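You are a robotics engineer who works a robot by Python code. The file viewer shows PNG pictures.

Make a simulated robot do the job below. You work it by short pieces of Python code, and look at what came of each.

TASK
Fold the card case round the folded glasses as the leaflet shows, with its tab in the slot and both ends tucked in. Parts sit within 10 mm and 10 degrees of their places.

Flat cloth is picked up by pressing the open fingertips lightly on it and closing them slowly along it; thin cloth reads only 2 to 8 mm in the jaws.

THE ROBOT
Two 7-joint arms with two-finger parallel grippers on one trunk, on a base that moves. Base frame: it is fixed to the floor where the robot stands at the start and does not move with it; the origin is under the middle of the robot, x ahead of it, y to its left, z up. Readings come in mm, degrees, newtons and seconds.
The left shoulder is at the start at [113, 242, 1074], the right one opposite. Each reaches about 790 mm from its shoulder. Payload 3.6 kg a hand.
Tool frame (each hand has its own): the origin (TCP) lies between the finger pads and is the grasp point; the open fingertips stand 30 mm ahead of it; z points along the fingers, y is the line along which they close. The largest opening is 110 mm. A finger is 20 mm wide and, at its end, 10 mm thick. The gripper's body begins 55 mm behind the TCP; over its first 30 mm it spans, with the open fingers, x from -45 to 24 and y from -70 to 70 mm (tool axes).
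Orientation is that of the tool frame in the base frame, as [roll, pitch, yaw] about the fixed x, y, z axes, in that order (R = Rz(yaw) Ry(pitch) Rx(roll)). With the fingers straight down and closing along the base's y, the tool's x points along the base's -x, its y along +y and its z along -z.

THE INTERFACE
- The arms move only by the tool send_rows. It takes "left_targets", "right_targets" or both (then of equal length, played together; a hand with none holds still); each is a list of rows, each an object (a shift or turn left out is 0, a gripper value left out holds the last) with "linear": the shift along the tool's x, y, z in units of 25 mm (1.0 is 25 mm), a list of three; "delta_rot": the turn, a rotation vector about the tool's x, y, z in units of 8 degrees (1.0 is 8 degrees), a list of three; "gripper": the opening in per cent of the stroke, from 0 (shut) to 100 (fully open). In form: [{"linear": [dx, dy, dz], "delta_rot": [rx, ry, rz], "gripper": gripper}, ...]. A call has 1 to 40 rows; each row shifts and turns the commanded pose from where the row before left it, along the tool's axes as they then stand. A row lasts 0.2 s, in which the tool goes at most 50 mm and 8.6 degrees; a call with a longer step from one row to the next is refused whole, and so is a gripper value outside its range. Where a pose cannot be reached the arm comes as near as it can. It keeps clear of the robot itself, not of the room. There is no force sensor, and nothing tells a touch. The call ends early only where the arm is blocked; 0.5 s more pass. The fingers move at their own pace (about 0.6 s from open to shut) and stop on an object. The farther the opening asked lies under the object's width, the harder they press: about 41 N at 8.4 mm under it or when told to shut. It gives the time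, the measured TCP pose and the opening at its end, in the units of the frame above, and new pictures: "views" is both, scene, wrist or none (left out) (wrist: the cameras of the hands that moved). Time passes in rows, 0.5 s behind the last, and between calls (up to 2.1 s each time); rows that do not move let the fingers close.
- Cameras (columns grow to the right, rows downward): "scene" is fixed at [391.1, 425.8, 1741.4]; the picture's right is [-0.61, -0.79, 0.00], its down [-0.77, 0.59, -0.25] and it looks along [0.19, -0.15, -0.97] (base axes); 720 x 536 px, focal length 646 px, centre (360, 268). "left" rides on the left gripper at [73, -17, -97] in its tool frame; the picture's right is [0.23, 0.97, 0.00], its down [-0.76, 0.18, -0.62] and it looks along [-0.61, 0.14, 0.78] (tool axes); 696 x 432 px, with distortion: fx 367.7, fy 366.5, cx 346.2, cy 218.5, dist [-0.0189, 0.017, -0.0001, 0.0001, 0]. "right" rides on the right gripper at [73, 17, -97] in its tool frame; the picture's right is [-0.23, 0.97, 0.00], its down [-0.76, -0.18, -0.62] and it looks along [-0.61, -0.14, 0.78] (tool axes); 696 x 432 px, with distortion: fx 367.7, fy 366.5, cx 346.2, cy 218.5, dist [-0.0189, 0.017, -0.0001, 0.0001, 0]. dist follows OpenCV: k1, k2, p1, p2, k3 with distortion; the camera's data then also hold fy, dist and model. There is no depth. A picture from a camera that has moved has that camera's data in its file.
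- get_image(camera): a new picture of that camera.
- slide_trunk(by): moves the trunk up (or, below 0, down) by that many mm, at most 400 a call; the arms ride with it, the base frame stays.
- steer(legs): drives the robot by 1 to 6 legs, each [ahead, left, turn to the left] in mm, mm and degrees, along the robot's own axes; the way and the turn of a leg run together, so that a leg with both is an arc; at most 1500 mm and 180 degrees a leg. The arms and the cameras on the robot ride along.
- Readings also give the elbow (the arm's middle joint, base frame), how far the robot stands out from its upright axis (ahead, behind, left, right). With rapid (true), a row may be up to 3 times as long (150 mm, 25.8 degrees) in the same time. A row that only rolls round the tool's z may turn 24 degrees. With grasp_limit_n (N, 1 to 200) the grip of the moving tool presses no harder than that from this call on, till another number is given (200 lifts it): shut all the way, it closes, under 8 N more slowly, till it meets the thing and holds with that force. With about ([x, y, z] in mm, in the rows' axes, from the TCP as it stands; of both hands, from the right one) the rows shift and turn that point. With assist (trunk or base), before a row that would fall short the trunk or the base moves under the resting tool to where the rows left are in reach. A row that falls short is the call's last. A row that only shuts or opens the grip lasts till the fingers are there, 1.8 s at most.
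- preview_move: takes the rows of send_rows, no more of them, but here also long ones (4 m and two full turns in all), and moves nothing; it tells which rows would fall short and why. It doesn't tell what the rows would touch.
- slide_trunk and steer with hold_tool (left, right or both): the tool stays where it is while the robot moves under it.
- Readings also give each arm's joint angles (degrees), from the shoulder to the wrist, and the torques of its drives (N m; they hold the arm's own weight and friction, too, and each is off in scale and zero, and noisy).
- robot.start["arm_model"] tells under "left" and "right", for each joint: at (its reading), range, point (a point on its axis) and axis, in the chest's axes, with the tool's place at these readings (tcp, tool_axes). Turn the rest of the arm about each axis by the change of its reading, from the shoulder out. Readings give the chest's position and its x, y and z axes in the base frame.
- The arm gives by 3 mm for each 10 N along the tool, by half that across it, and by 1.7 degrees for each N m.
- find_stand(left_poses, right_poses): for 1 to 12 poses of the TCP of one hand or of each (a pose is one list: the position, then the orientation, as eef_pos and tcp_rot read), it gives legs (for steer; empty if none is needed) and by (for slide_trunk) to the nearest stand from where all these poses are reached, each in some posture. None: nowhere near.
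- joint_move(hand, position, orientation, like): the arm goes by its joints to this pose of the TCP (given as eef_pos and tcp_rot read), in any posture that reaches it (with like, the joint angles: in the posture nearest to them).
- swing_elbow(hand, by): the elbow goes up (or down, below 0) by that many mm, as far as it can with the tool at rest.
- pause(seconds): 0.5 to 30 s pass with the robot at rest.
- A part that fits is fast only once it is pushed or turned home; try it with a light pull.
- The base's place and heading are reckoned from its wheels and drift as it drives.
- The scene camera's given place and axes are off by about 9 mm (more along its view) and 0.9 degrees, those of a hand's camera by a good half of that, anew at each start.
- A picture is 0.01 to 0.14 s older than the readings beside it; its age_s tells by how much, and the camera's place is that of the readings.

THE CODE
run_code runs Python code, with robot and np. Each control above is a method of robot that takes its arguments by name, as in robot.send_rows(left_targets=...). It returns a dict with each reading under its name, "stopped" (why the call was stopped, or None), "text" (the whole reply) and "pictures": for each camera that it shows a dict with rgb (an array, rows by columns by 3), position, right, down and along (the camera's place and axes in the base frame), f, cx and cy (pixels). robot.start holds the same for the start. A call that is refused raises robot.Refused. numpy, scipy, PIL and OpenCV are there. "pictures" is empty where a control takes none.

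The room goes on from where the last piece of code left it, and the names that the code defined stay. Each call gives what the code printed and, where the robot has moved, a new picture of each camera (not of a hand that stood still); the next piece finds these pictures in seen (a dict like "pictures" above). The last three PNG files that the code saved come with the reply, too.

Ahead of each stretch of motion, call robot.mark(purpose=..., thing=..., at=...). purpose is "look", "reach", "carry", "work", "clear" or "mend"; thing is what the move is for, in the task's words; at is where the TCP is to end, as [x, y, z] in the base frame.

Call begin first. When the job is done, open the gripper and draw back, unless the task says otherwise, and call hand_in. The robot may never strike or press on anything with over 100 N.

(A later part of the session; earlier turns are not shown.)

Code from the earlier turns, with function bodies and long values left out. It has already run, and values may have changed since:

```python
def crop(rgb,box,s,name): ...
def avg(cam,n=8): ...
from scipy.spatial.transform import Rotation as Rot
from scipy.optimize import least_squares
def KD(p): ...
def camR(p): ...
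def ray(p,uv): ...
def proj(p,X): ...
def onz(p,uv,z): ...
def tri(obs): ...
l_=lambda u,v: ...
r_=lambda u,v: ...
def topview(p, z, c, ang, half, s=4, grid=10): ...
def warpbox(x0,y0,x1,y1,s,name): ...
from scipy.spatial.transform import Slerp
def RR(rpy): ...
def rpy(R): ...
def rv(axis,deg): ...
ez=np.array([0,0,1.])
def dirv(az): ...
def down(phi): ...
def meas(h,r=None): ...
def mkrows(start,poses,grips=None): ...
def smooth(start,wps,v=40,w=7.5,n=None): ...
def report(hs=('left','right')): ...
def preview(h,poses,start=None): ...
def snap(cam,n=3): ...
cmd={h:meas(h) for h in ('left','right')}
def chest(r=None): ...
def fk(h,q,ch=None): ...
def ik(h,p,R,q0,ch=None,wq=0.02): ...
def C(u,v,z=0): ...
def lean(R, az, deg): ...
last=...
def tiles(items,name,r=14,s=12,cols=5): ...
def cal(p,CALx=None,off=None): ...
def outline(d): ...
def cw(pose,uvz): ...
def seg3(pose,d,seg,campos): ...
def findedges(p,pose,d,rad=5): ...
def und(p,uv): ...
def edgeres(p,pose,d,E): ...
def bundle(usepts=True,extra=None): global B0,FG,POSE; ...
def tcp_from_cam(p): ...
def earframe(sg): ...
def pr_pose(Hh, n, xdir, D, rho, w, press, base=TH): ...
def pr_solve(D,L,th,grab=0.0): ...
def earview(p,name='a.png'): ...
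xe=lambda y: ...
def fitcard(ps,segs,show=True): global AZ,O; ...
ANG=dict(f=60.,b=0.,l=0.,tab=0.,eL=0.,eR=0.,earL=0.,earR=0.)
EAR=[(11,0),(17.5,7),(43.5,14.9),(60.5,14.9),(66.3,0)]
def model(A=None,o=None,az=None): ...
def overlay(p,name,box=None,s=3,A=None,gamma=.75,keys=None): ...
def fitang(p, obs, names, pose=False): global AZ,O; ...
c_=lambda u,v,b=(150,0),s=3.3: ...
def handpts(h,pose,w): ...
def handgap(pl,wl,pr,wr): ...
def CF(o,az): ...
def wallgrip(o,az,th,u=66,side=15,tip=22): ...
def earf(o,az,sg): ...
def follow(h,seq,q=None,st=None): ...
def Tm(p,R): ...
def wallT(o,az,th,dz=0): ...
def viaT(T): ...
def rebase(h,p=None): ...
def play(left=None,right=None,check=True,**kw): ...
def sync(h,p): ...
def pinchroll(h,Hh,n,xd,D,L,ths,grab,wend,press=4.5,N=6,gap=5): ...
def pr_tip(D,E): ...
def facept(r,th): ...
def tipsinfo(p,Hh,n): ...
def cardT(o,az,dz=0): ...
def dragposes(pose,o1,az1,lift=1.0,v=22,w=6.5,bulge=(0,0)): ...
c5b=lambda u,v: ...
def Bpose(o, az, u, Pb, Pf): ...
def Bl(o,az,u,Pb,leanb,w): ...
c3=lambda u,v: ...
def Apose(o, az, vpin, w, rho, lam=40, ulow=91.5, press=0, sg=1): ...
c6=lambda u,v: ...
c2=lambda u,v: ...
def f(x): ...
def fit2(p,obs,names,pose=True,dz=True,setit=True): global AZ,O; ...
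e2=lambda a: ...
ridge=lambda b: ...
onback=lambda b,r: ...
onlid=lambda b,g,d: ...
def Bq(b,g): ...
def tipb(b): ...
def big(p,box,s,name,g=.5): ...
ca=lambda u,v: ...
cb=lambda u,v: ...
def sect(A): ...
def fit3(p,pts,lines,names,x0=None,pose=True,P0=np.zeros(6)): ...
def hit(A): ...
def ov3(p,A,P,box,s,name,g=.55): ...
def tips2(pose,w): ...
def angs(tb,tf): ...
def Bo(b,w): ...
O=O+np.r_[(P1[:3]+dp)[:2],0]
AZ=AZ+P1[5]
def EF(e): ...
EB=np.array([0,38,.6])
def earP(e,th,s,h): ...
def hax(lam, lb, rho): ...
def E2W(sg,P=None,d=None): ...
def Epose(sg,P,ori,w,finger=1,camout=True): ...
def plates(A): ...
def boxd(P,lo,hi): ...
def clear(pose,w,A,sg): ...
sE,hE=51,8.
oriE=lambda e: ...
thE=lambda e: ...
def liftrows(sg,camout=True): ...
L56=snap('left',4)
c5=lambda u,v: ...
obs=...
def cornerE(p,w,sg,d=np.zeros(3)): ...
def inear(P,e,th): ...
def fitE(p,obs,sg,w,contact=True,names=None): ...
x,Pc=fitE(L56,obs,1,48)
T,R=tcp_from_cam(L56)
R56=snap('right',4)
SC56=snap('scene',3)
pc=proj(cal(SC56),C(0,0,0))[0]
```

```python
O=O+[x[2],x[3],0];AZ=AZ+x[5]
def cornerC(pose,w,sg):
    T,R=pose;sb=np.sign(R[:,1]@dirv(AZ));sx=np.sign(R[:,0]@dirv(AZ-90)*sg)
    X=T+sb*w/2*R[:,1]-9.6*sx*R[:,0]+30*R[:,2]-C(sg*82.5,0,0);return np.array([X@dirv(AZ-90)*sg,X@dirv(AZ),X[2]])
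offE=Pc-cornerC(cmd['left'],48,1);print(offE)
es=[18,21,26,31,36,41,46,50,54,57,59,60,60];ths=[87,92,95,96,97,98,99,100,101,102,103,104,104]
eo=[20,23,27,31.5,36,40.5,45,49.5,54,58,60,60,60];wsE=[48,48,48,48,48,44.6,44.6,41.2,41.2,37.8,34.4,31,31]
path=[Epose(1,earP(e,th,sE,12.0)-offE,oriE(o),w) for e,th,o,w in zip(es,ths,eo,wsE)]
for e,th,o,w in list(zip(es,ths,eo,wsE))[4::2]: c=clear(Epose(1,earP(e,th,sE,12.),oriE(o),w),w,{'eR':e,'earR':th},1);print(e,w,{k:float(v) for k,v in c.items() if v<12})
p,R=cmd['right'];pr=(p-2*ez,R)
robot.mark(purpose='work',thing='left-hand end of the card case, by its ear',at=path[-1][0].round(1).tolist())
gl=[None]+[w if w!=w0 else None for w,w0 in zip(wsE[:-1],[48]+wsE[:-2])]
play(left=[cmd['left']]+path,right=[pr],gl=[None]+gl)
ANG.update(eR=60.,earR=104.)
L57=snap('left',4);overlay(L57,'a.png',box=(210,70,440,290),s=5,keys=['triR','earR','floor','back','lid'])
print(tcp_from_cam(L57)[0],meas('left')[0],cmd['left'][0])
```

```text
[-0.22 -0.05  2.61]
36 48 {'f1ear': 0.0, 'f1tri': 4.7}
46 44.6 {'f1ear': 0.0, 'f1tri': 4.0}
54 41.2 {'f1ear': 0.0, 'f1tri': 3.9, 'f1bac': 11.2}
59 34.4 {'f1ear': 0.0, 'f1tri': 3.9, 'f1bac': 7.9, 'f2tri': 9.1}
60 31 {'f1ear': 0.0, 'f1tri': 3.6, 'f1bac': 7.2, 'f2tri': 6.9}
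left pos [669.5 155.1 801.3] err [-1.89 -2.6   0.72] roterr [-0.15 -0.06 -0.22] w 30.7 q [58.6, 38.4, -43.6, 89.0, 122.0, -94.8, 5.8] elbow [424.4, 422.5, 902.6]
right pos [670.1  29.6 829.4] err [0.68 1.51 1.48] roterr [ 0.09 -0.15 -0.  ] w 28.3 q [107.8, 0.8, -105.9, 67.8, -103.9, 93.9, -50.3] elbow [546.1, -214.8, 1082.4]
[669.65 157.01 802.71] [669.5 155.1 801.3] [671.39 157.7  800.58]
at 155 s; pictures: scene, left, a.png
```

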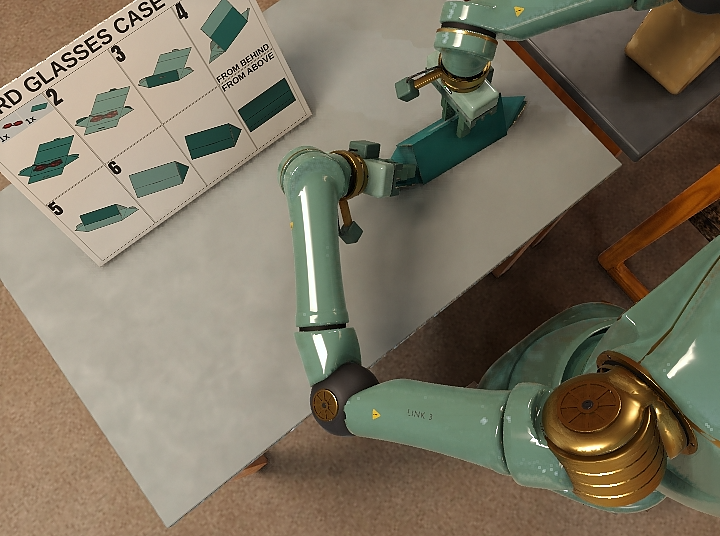

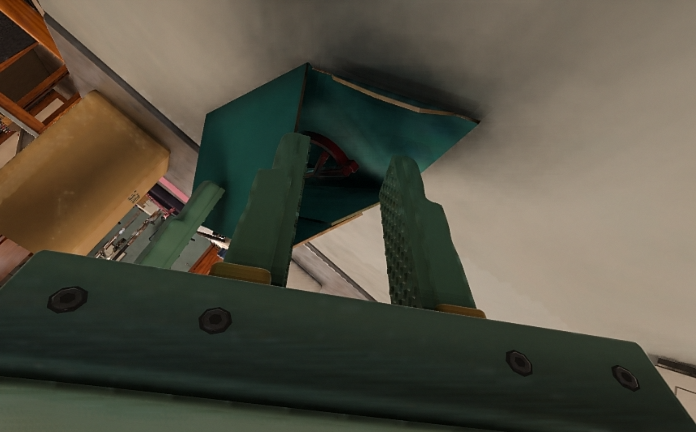

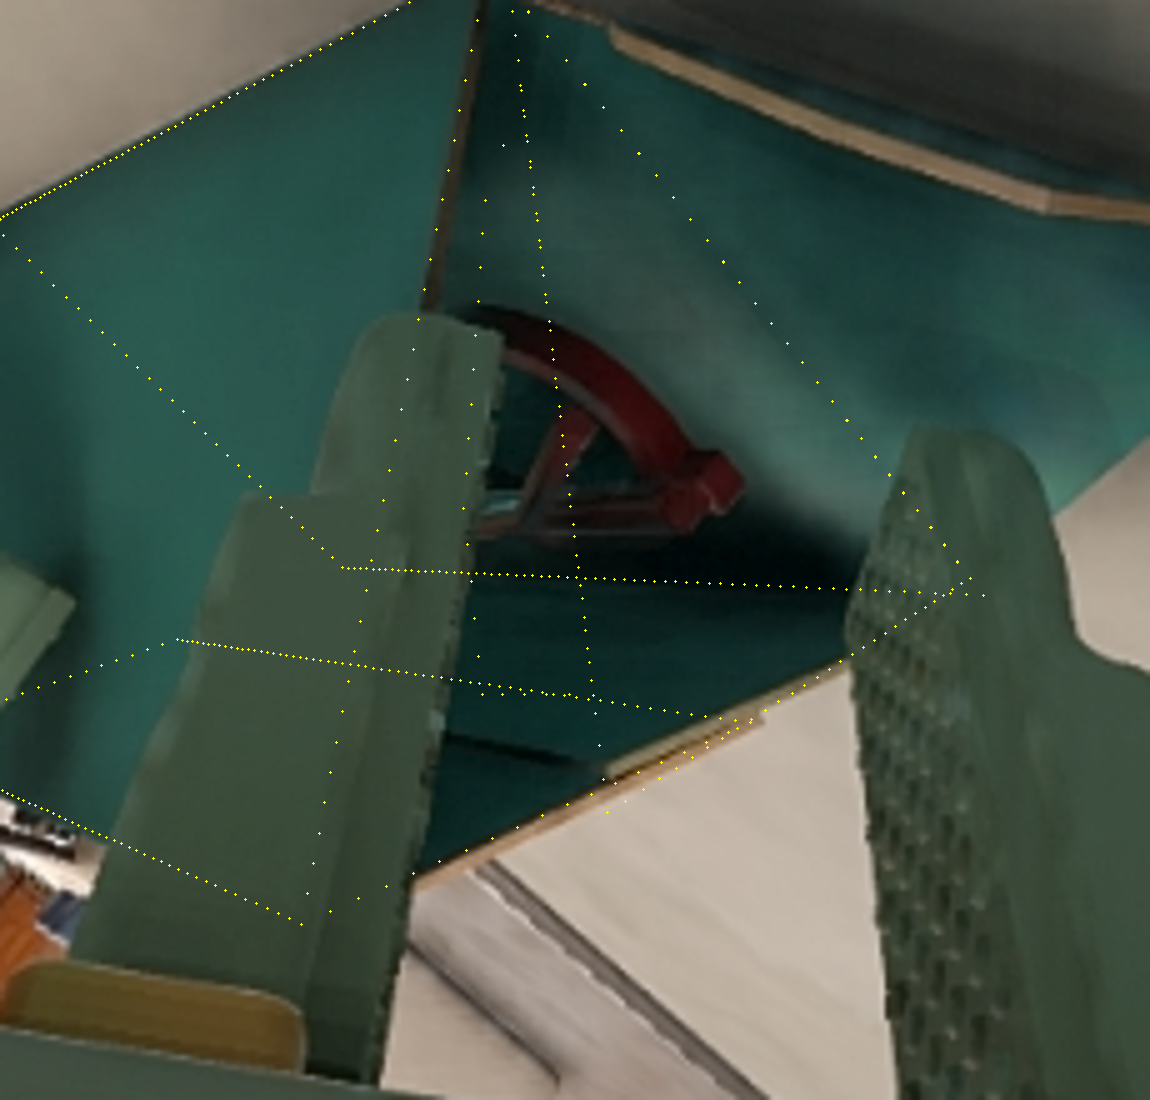

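```python
big(L57,(280,40,500,180),6,'a.png',.6)
cc=lambda u,v:c_(u,v,(280,40),6)
ANG.update(eR=8.,earR=50.)
overlay(L57,'b.png',box=(180,40,500,270),s=4,keys=['triR','earR','floor','back','lid'])
```

```text
at 155 s; pictures: a.png, b.png
```

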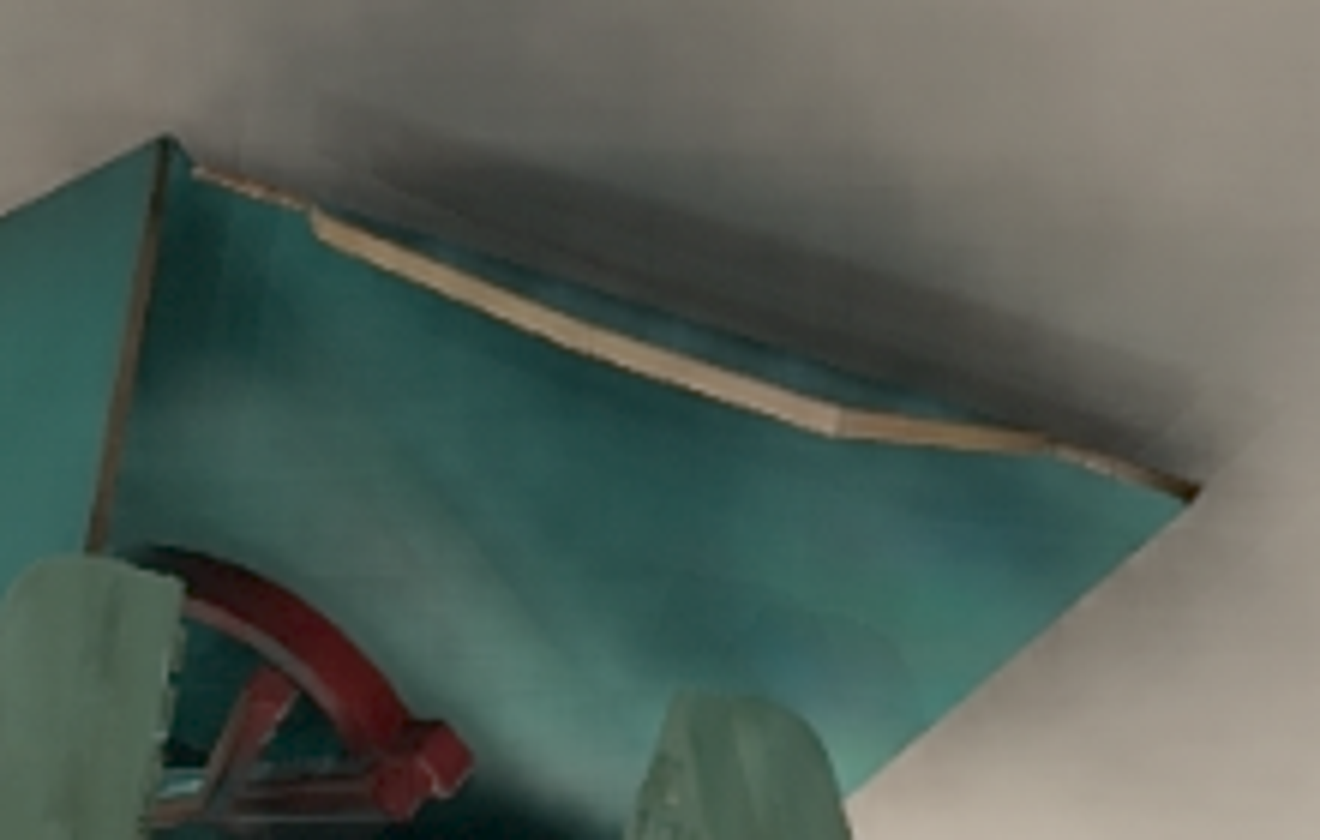

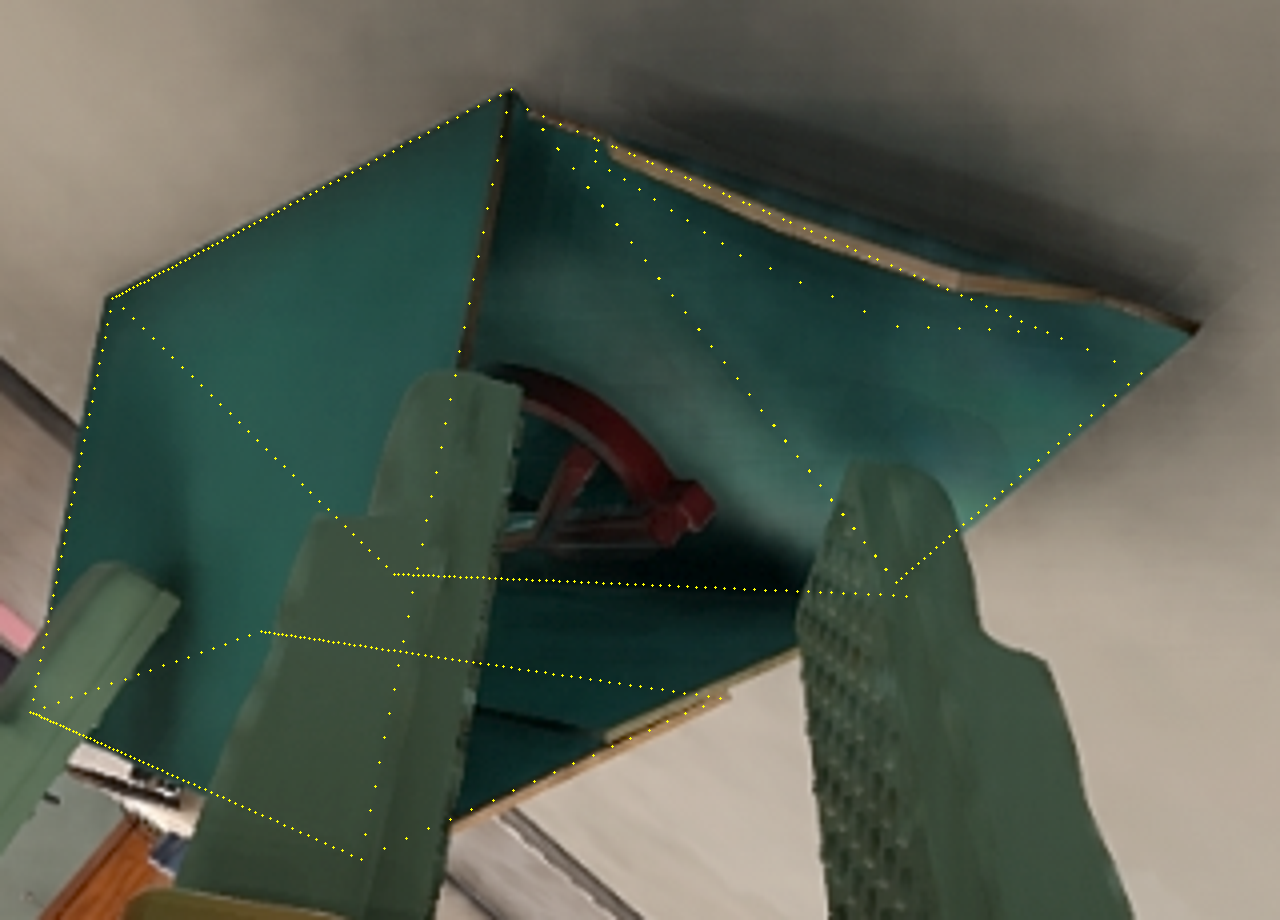

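```python
c4=lambda u,v:c_(u,v,(180,40),4)
ANG.update(eR=1.,earR=48.)
obs=[('triR',1,cc(1196,494)),('triR',2,cc(195,171)),('floor',2,cc(166,138)),('floor',3,c4(108,297)),('earR',3,cc(836,422)),('earR',4,cc(1052,447)),('earR',1,cc(315,224)),('lid',2,c4(728,694)),('front',2,c4(608,739))]
x=fit2(L57,obs,['eR','earR'])
sync('left',L57)
def Gpose(sg,P,y,A,camout=True):
    # P: point midway between the tips' centres, in the end frame
    x=np.cross(y,A);X=E2W(sg,d=x)*(1 if camout else -1);Z=-E2W(sg,d=A);return E2W(sg,P+30*A),np.array([X,np.cross(Z,X),Z]).T
def pinchE(sg,e,th,eps,sc=52.5,hc=11.5,dh=0,camout=True,eps0=58,corner=(55,6.2)):
    t,n,N=EF(e);c,s=np.cos(np.radians(th)),np.sin(np.radians(th));d=c*n-s*N;m=s*n+c*N
    r=np.radians(eps-eps0);q=np.array(corner)-[sc,hc];q=np.array([sc,hc])+[q[0]*np.cos(r)-q[1]*np.sin(r),q[0]*np.sin(r)+q[1]*np.cos(r)]
    A=np.cos(np.radians(eps))*t+np.sin(np.radians(eps))*d;x=np.cross(m,A)
    return Gpose(sg,EB+q[0]*t+(q[1]+dh)*d-9.6*x,m,A,camout)
TP=66
def show(ps,w,A,sg,lim=8,other='right',wo=28):
    c=clear(ps,w,A,sg);o=meas(other);print({k:float(v) for k,v in c.items() if v<lim or k=='camz'},'hands',handgap(ps,w,o,wo) if sg>0 else handgap(o,wo,ps,w))
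for dh,w in((20,22),(8,22),(4,14),(0,7)): print(dh,w,end=' ');show(pinchE(1,0,TP,58,dh=dh),w,{'eR':0},1)
for e in (0,15,30,45,54,58,61): print(e,end=' ');show(pinchE(1,e,TP,58-e*.8),1.2,{'eR':e,'earR':TP},1)
show(pinchE(1,57,TP,58-57*.8),16,{'eR':57,'earR':TP},1)
```

```text
{'eR': 2.5, 'earR': 49.0} d [-0.42  1.37 -0.41  0.59] res [-0.5 -0.3  0.5 -0.9  1.3 -0.7  0.1 -0.4  0.3  0.1 -1.7 -0.8  1.2  0.1 -1.1  2.3  0.1  1.  -0.   0.  -0.   0.2]
[664.98  31.87 750.  ] 174.77861006015246
20 22 {'camz': 54.0} hands 32.0
8 22 {'f1ear': 6.0, 'tipz': 4.8, 'camz': 43.0} hands 36.5
4 14 {'f1ear': 2.0, 'tipz': 2.8, 'camz': 39.0} hands 38.2
0 7 {'f1ear': -1.5, 'f1tri': 6.5, 'f2ear': 4.6, 'f2tri': 6.5, 'tipz': 0.6, 'camz': 36.0} hands 39.7
0 {'f1ear': -0.0, 'f1tri': 5.6, 'f2ear': 0.0, 'f2tri': 5.6, 'tipz': 1.8, 'camz': 36.0} hands 39.7
15 {'f1ear': -0.0, 'f1tri': 5.2, 'f2ear': 0.0, 'f2tri': 5.2, 'camz': 58.0} hands 18.6
30 {'f1ear': -0.0, 'f1tri': 5.1, 'f2ear': 0.0, 'f2tri': 5.1, 'camz': 77.0} hands 3.9
45 {'f1ear': -0.0, 'f1tri': 5.2, 'f2ear': 0.0, 'f2tri': 5.2, 'camz': 90.0} hands 1.9
54 {'f1ear': -0.0, 'f1tri': 5.3, 'f2ear': 0.0, 'f2tri': 5.3, 'f2bac': 1.9, 'f2lid': 5.9, 'camz': 93.0} hands 0.6
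58 {'f1ear': -0.0, 'f1tri': 5.5, 'f2ear': 0.0, 'f2tri': 5.5, 'f2bac': -0.1, 'f2lid': 2.1, 'camz': 93.0} hands 1.7
61 {'f1ear': -0.0, 'f1tri': 5.5, 'f2ear': 0.0, 'f2tri': 5.5, 'f2bac': -1.3, 'f2lid': -0.6, 'camz': 92.0} hands 1.2
{'f1ear': 7.4, 'f2ear': 7.4, 'f2bac': -2.1, 'f2lid': -2.0, 'camz': 93.0} hands 1.8
at 155 s; pictures: none, as the robot has not moved
```

```python
uB=-55
def holdpose(u,dz=0,camsg=1):
    ps,w=Bpose(O,AZ,u,onback(120,56.5)+[0,dz],onlid(120,120,27.7)+[0,dz])
    return (ps if camsg>0 else (ps[0],ps[1]*[-1,-1,1])),w
hR,wh=holdpose(uB,-2.2);print(wh,hR[0],hR[1][:,2])
p,R=cmd['right']
pathR=smooth(cmd['right'],[(p+6*ez-4*dirv(AZ-90),R),holdpose(uB+4,4)[0],hR],v=14)
for e in (0,30,45,54): print(e,handgap(pinchE(1,e,TP,58-e*.8),1.2,hR,28))
p,R=cmd['left'];gA=pinchE(1,0,TP,58,dh=26);gB=pinchE(1,0,TP,58,dh=11)
w1=(p-18*R[:,2]+8*dirv(AZ-90),Slerp([0,1],Rot.from_matrix([R,gA[1]]))(.35).as_matrix())
pathL=smooth(cmd['left'],[w1,gA,gB],v=14,w=8);print(len(pathL),len(pathR))
for ps in pathL[1::2]: c=clear(ps,26,{},1);print({k:float(v) for k,v in c.items() if v<10})
liftP=[pinchE(1,e,TP,58-e*.8) for e in (0,5,12,20,28,36,44,50,54)]
preview('left',pathL+liftP);preview('right',pathR)
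print([round(np.linalg.norm(r['delta_rot'])*8,1) for r in mkrows(gB,liftP)])
```

```text
28.739230484541324 [661.07 -23.   827.63] [ 0.  0. -1.]
0 81.9
30 45.0
45 28.2
54 24.6
13 7
{}
{}
{}
{}
{}
{}
every row is in reach
every row is in reach
[np.float64(0.0), np.float64(3.1), np.float64(4.3), np.float64(4.9), np.float64(4.9), np.float64(4.9), np.float64(4.9), np.float64(3.7), np.float64(2.5)]
at 155 s; pictures: scene
```

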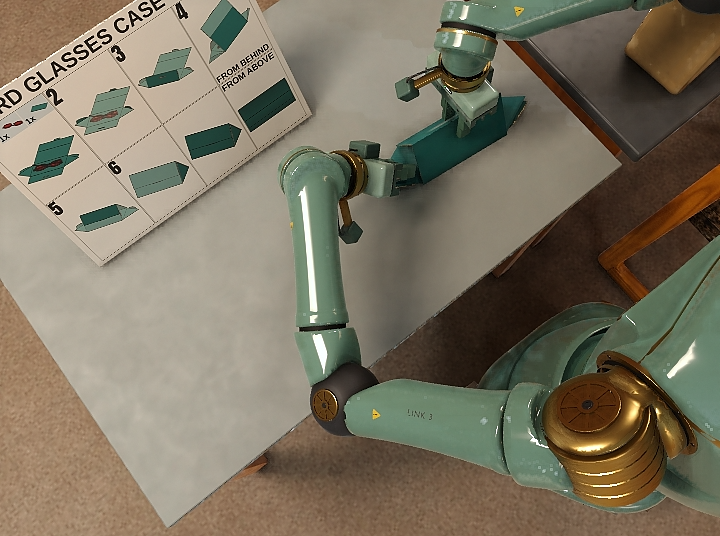

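```python
p,R=cmd['right']
pathR=smooth(cmd['right'],[(p+10*ez-1*dirv(AZ-90),R),holdpose(uB+1.5,7)[0],hR],v=9);print(len(pathR))
robot.mark(purpose='mend',thing='ear of the left-hand end of the card case',at=gB[0].round(1).tolist())
play(left=pathL,right=pathR,gl=24)
L58=snap('left',4);overlay(L58,'a.png',box=(210,70,440,290),s=5,keys=['triR','earR','floor','back','lid'])
print(tcp_from_cam(L58)[0],meas('left')[0],cmd['left'][0])
```

```text
10
left pos [655.8 180.8 794.7] err [0.59 0.94 0.5 ] roterr [ 0.16 -0.06 -0.06] w 24.0 q [49.7, 36.0, -30.1, 94.7, 116.3, -107.3, -65.1] elbow [401.6, 416.4, 877.2]
right pos [661.4 -23.2 828.4] err [ 0.33 -0.2   0.77] roterr [-0.09  0.11 -0.08] w 27.8 q [110.2, 11.8, -107.0, 84.8, -109.5, 89.0, -39.4] elbow [544.1, -276.4, 1093.5]
[656.11 181.65 794.4 ] [655.8 180.8 794.7] [655.21 179.86 794.2 ]
at 159 s; pictures: scene, right, left, a.png
```

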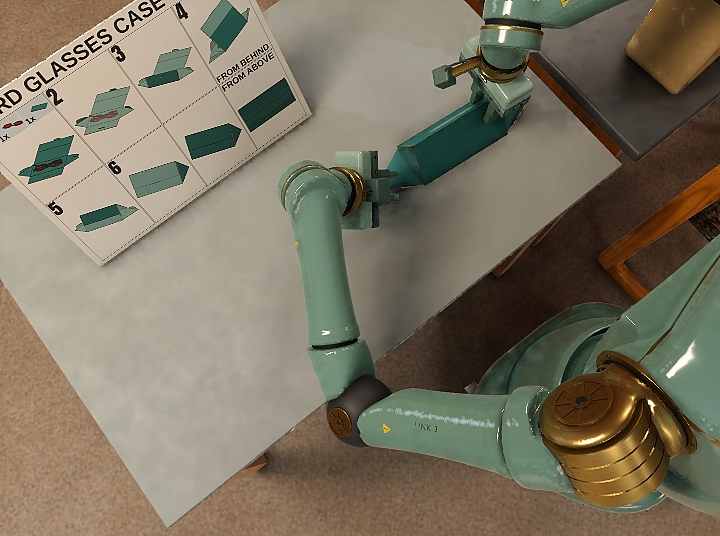

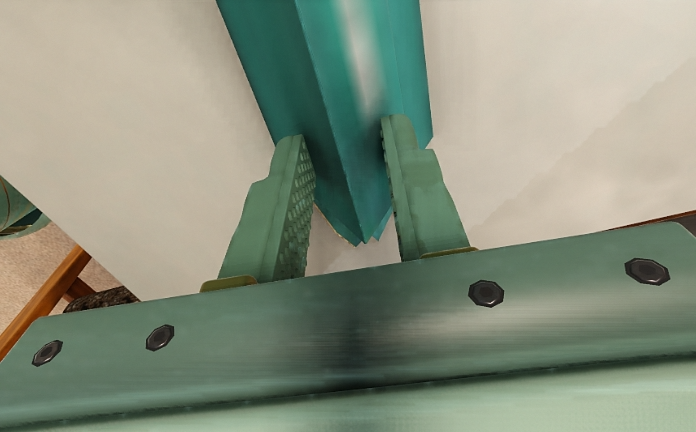

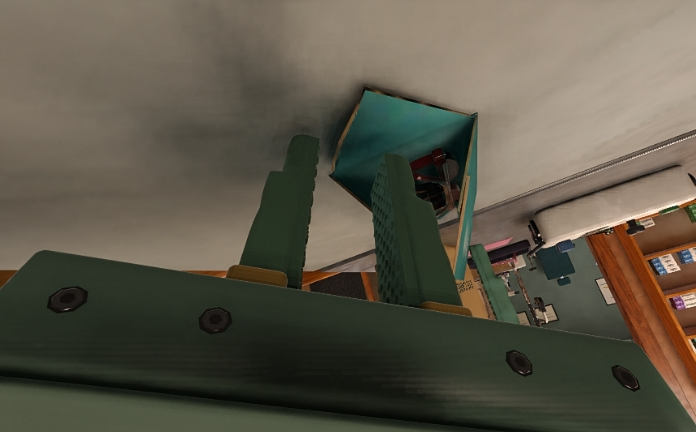

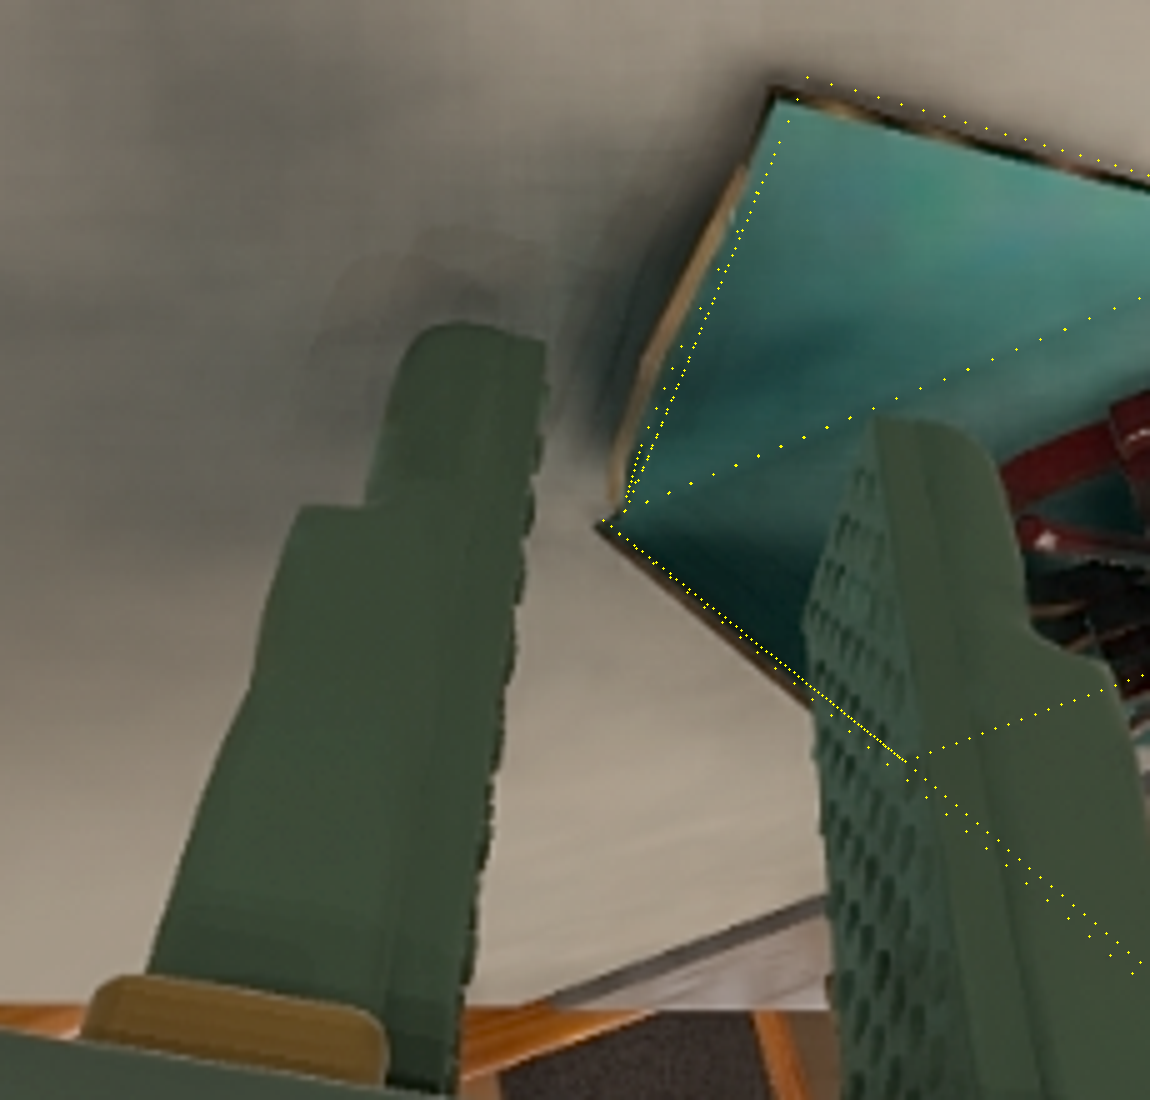

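```python
cd=lambda u,v:c_(u,v,(210,70),5)
obs=[('triR',1,cd(776,91)),('triR',2,cd(622,512)),('floor',2,cd(598,526)),('earR',3,cd(647,365)),('earR',4,cd(744,168)),('floor',1,(476.5,113.5)),('triR',0,(471,116)),('lid',2,(468,176))]
x=fit2(L58,obs,['eR','earR'])
overlay(L58,'a.png',box=(290,70,520,300),s=5,keys=['triR','earR','floor','back','lid','front'])
R58=snap('right',3);overlay(R58,'b.png',box=(170,0,520,300),s=3,keys=['floor','back','lid','front','triL'])
```

```text
{'eR': 2.5, 'earR': 47.6} d [ 0.4  -1.55  1.3  -0.88] res [-0.7  0.9 -0.4  0.5  0.  -0.4  0.7 -1.4  0.3  0.3 -0.7 -0.7 -0.6 -1.   1.2  1.7  0.  -0.   0.  -0.3]
[665.38  30.32 750.  ] 176.07896776950363
at 159 s; pictures: a.png, b.png
```

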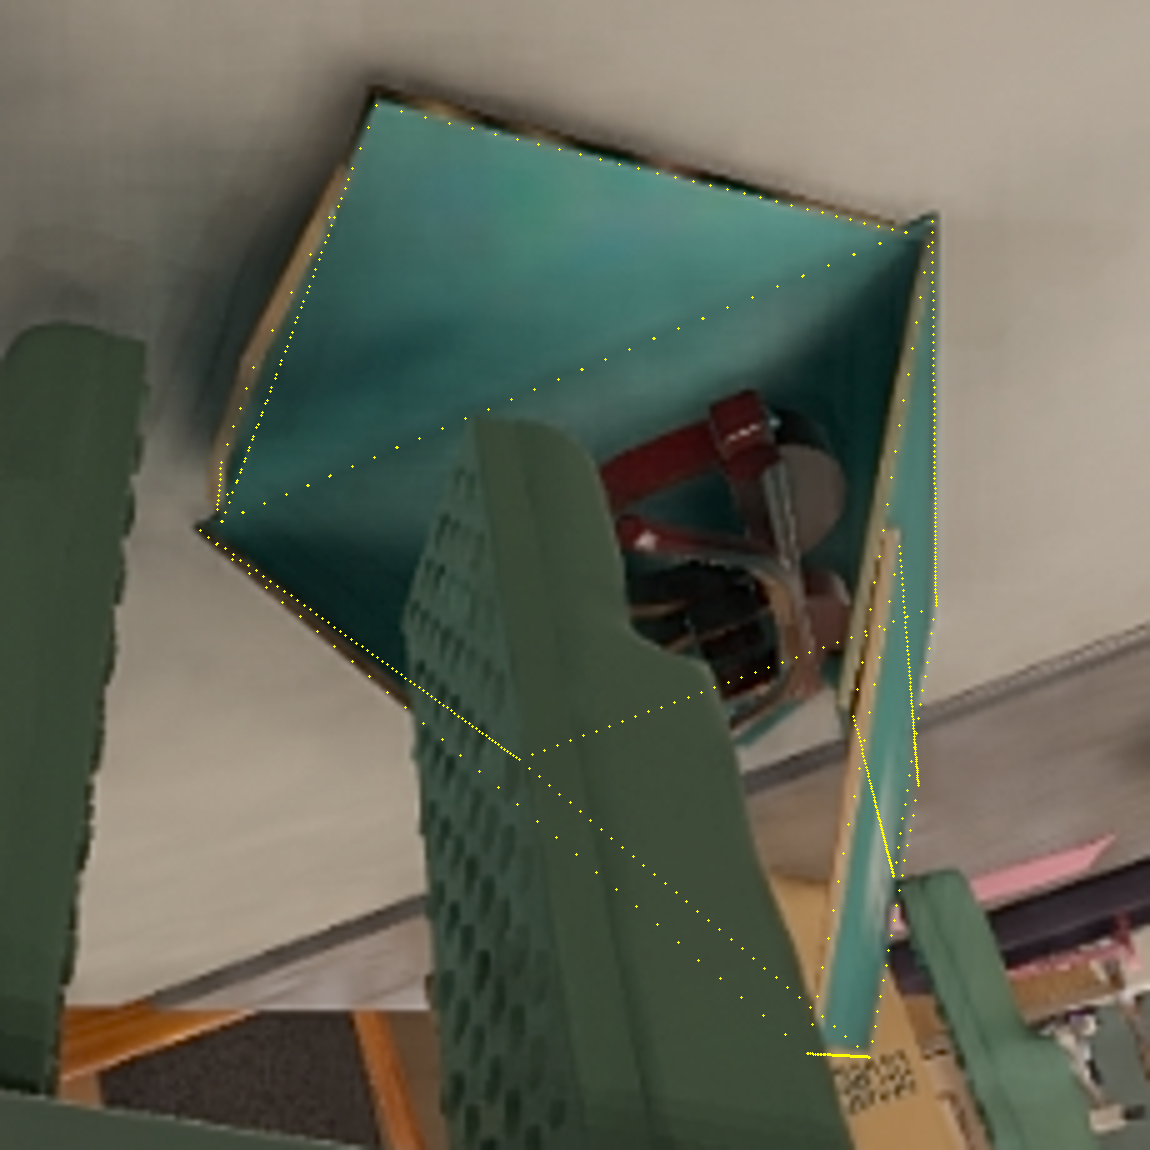

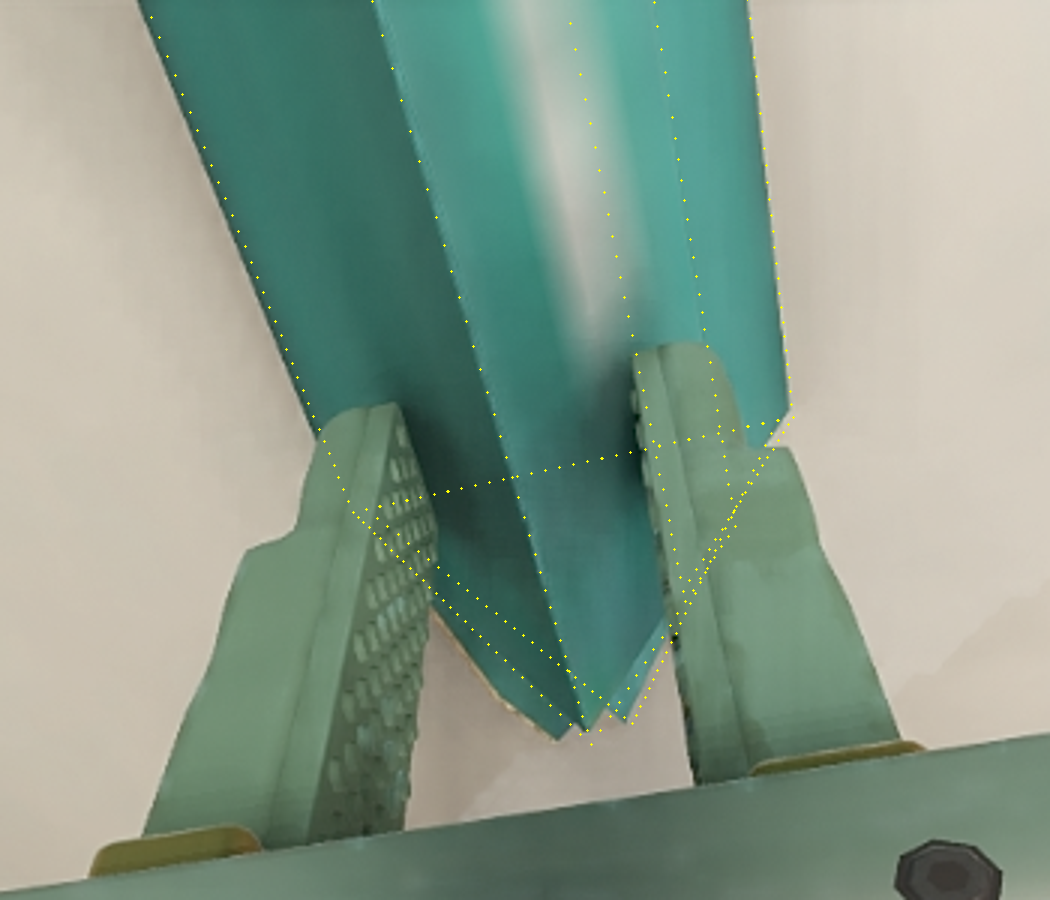

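```python
cmd['left']=(tcp_from_cam(L58)[0]+[0,0,.9],cmd['left'][1])
path=[pinchE(1,2.5,TP,56,dh=d) for d in (7,3,0,0)]
p,R=cmd['right']
robot.mark(purpose='mend',thing='ear of the left-hand end of the card case',at=path[-1][0].round(1).tolist())
play(left=path,right=[(p-1.5*ez,R)],gl=[None,17,10,6])
play(left=[path[-1]],gl=0,grasp_limit_n=12)
L59=snap('left',3);ANG.update(earR=TP);overlay(L59,'a.png',box=(260,70,490,300),s=5,keys=['triR','earR','floor'])
print(tcp_from_cam(L59)[0],meas('left')[0],cmd['left'][0],last['left_gripper_width'])
```

```text
left pos [655.5 173.5 783.7] err [-0.96 -1.17 -2.8 ] roterr [-0.17  0.19 -0.04] w 5.9 q [49.9, 34.7, -31.4, 93.5, 114.7, -106.9, -64.4] elbow [402.4, 408.7, 868.7]
right pos [661.5 -23.6 827.9] err [ 0.43 -0.6   1.77] roterr [-0.01 -0.1  -0.28] w 28.4 q [110.1, 11.9, -107.0, 84.8, -109.6, 88.9, -39.3] elbow [545.4, -279.7, 1091.5]
left pos [655.5 173.2 783.5] err [-0.96 -1.47 -3.  ] roterr [-0.3   0.2  -0.19] w 0.7 q [49.9, 34.6, -31.3, 93.3, 114.8, -106.9, -64.6] elbow [404.7, 405.0, 867.0]
[655.74 173.37 783.09] [655.5 173.2 783.5] [656.46 174.67 786.5 ] 0.7
at 161 s; pictures: scene, left, a.png
```

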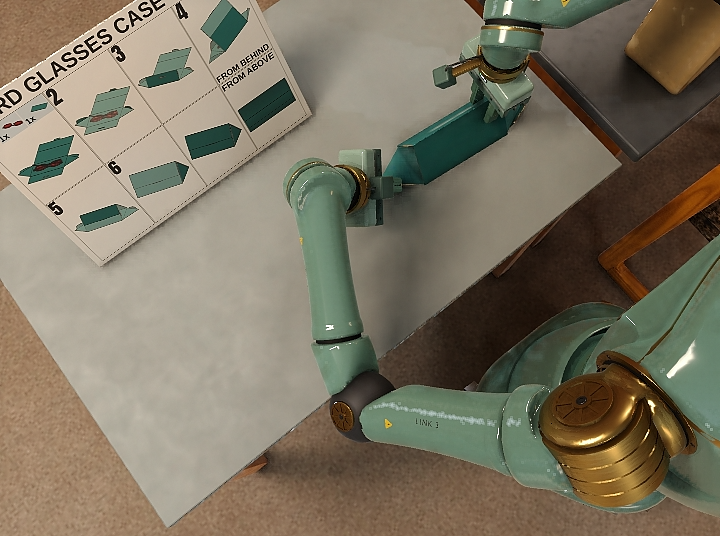

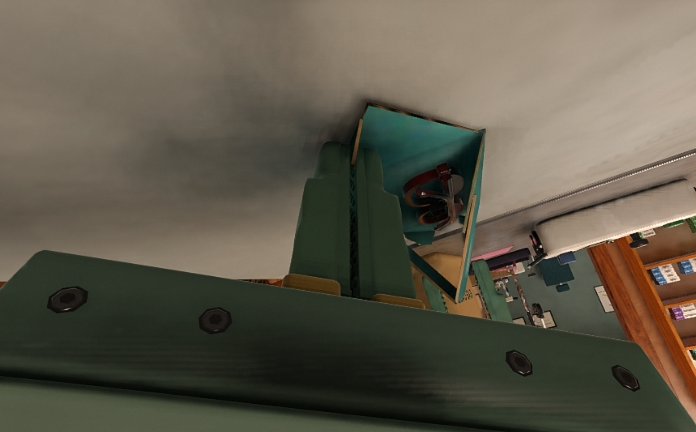

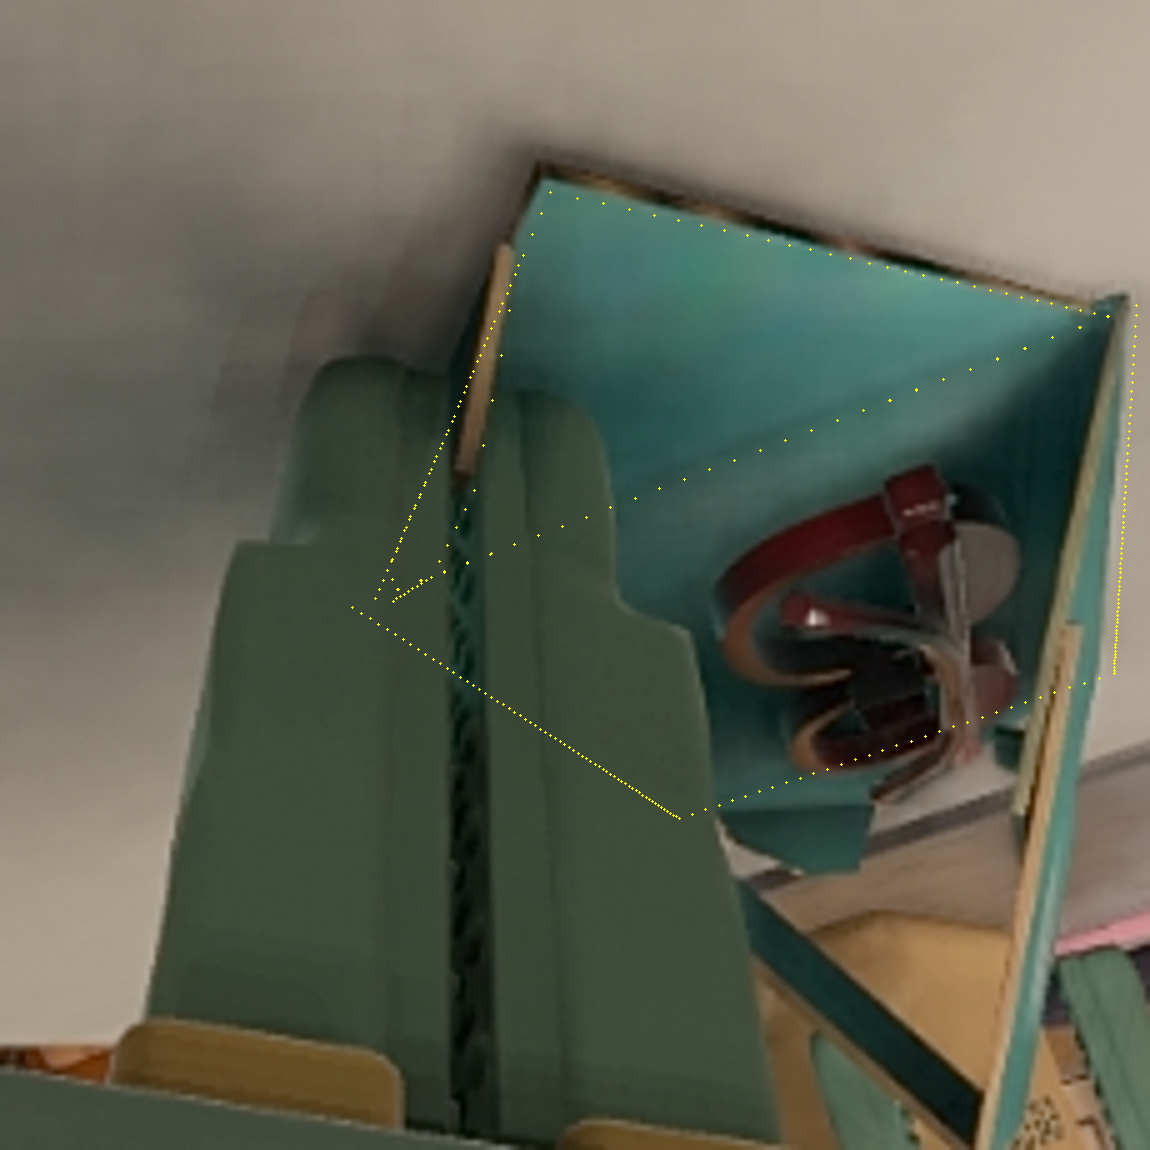

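```python
path=[pinchE(1,e,TP,58-e*.8) for e in (5,10,16,23,30,37,43,48,52,54)]
robot.mark(purpose='work',thing='left-hand end of the card case, by its ear',at=path[-1][0].round(1).tolist())
play(left=path)
L60=snap('left',3);ANG.update(eR=54.);overlay(L60,'a.png',box=(240,50,490,300),s=4,keys=['triR','earR','floor','back','lid'])
print(tcp_from_cam(L60)[0],meas('left')[0],cmd['left'][0],last['left_gripper_width'])
```

```text
left pos [665.5 138.9 818.7] err [-0.07  0.76 -1.96] roterr [ 0.55 -0.33 -0.06] w 0.7 q [78.7, 25.3, -60.8, 72.1, 140.8, -132.2, -35.9] elbow [503.7, 349.8, 957.8]
[664.5  138.59 818.25] [665.5 138.9 818.7] [665.57 138.14 820.66] 0.7
at 163 s; pictures: scene, left, a.png
```

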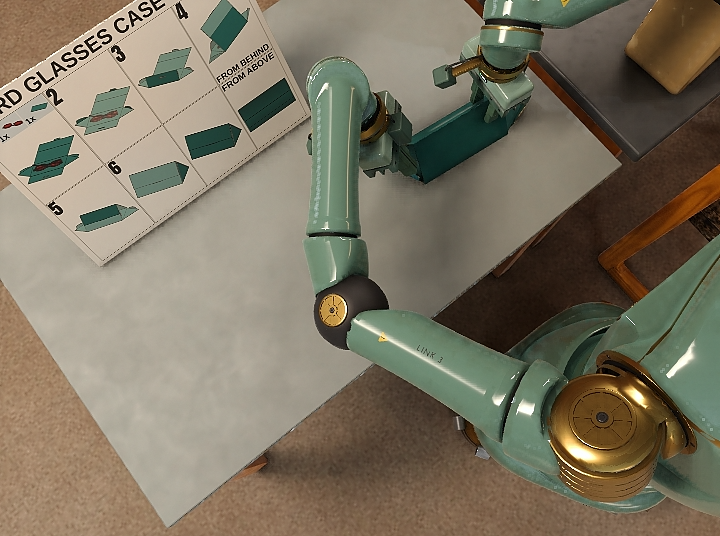

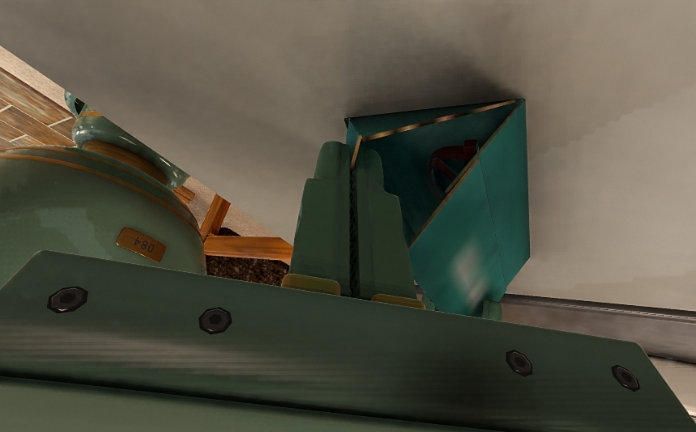

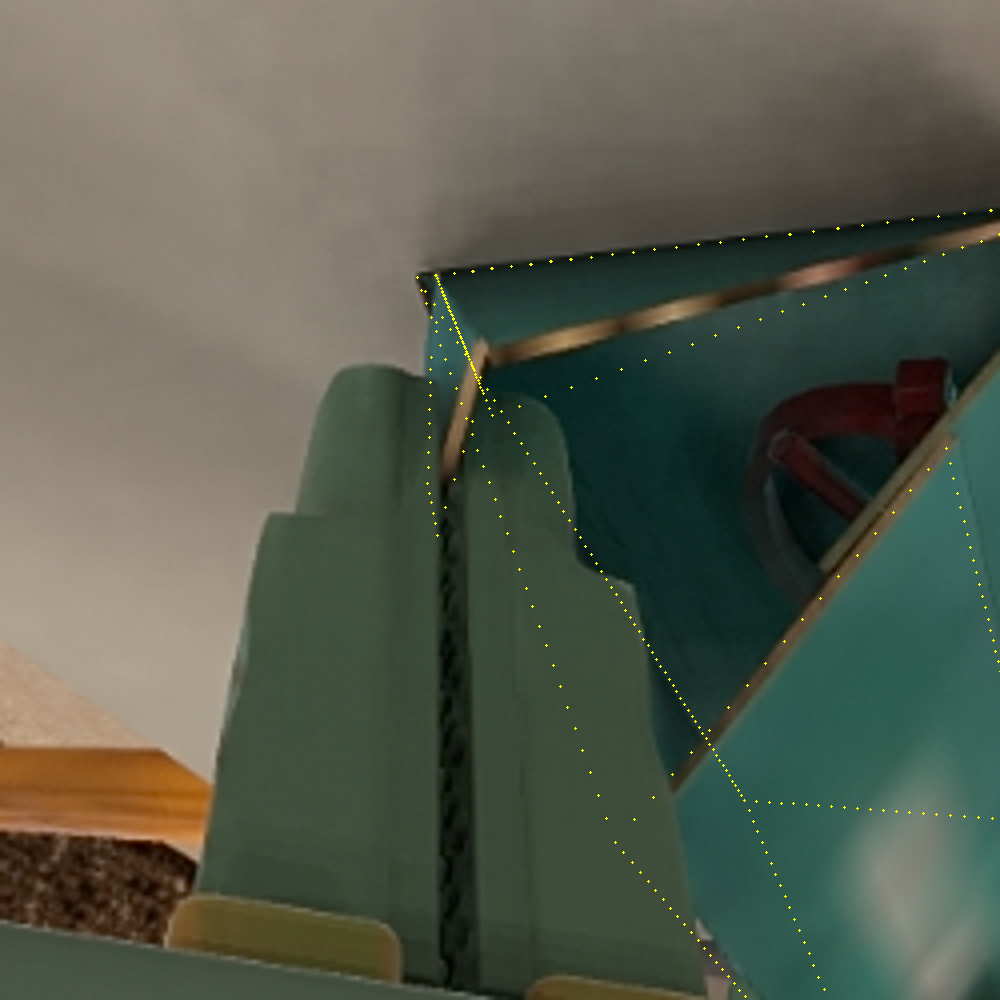

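```python
def Dori(e,psi,yt=-.25,At=.9):
    t,n,N=EF(e);r=np.radians(psi);y=yt*t+np.sqrt(1-yt**2)*(np.cos(r)*n-np.sin(r)*N)
    tp=t-(t@y)*y;k=np.linalg.norm(tp);tp/=k;b=np.cos(r)*N+np.sin(r)*n;c=At/k
    return y,c*tp+np.sqrt(1-c*c)*b
def Dpose(sg,P2,yA,w,camout=True):
    y,A=yA;x=np.cross(y,A);return Gpose(sg,np.array(P2,float)+w/2*y+9.6*x,y,A,camout)
def triP(e,s,d1,gap=0):
    t,n,N=EF(e);return EB+s*t-d1*n+(.6+gap)*N
yA0=Dori(58,16);print(np.round(yA0,2),np.cross(*yA0).round(2),np.round(Dori(74,27),2))
mid=Dpose(1,(64,-8,44),yA0,42)
r1=pinchE(1,48,TP,19);r2=pinchE(1,43,TP,22,dh=3)
r3=(E2W(1,P=np.array([62,2,80.])),Slerp([0,1],Rot.from_matrix([r2[1],mid[1]]))(.5).as_matrix())
pathL=[r1,r2]+smooth(r2,[r3,mid],v=14);gl=[None,12,None,None,None,26,42]+[None]*(len(pathL)-7);print(len(pathL))
wl=[12,12,12,12,26,42]+[42]*20
for ps,w in list(zip(pathL,wl))[1:]: show(ps,w,{'eR':24,'earR':49},1)
preview('left',pathL)
```

```text
[[-0.09  0.93  0.36]
 [ 0.74 -0.17  0.64]] [ 0.66  0.32 -0.68] [[-0.36  0.87  0.33]
 [ 0.48 -0.13  0.87]]
11
{'f2bac': 5.0, 'camz': 88.0} hands 29.9
{'f2bac': 7.3, 'camz': 88.0} hands 33.9
{'camz': 87.0} hands 44.9
{'camz': 84.0} hands 62.0
{'camz': 80.0} hands 80.0
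{'camz': 75.0} hands 97.2
{'camz': 68.0} hands 113.7
{'camz': 60.0} hands 126.4
{'camz': 53.0} hands 134.1
{'camz': 50.0} hands 137.1
every row is in reach
at 163 s; pictures: scene
```

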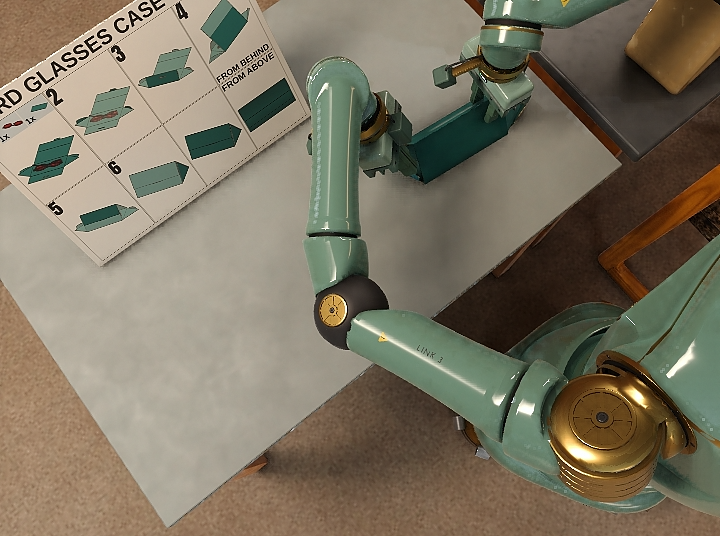

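```python
yA0=Dori(68,15);mid=Dpose(1,(64,-8,44),yA0,42)
r3=(E2W(1,P=np.array([58,3,78.])),Slerp([0,1],Rot.from_matrix([r2[1],mid[1]]))(.5).as_matrix())
pathL=[r1,r2]+smooth(r2,[r3,mid],v=14);gl=[None,12,None,None,None,26,42]
robot.mark(purpose='reach',thing='underside of the left-hand end of the card case',at=mid[0].round(1).tolist())
play(left=pathL,gl=gl,grasp_limit_n=200)
L61=snap('left',4);ANG.update(eR=23.,earR=49.);overlay(L61,'a.png',box=(220,50,470,300),s=4,keys=['triR','earR','floor','back','lid'])
print(tcp_from_cam(L61)[0],meas('left')[0],cmd['left'][0],last['left_gripper_width'])
```

```text
left pos [666.  199.4 816.5] err [-1.72 -0.92 -1.84] roterr [ 0.18 -0.01 -0.15] w 42.0 q [68.4, 41.6, -51.4, 81.8, 136.3, -108.7, -12.9] elbow [442.0, 430.2, 941.9]
[666.85 199.69 816.55] [666.  199.4 816.5] [667.72 200.32 818.34] 42.0
at 166 s; pictures: scene, left, a.png
```

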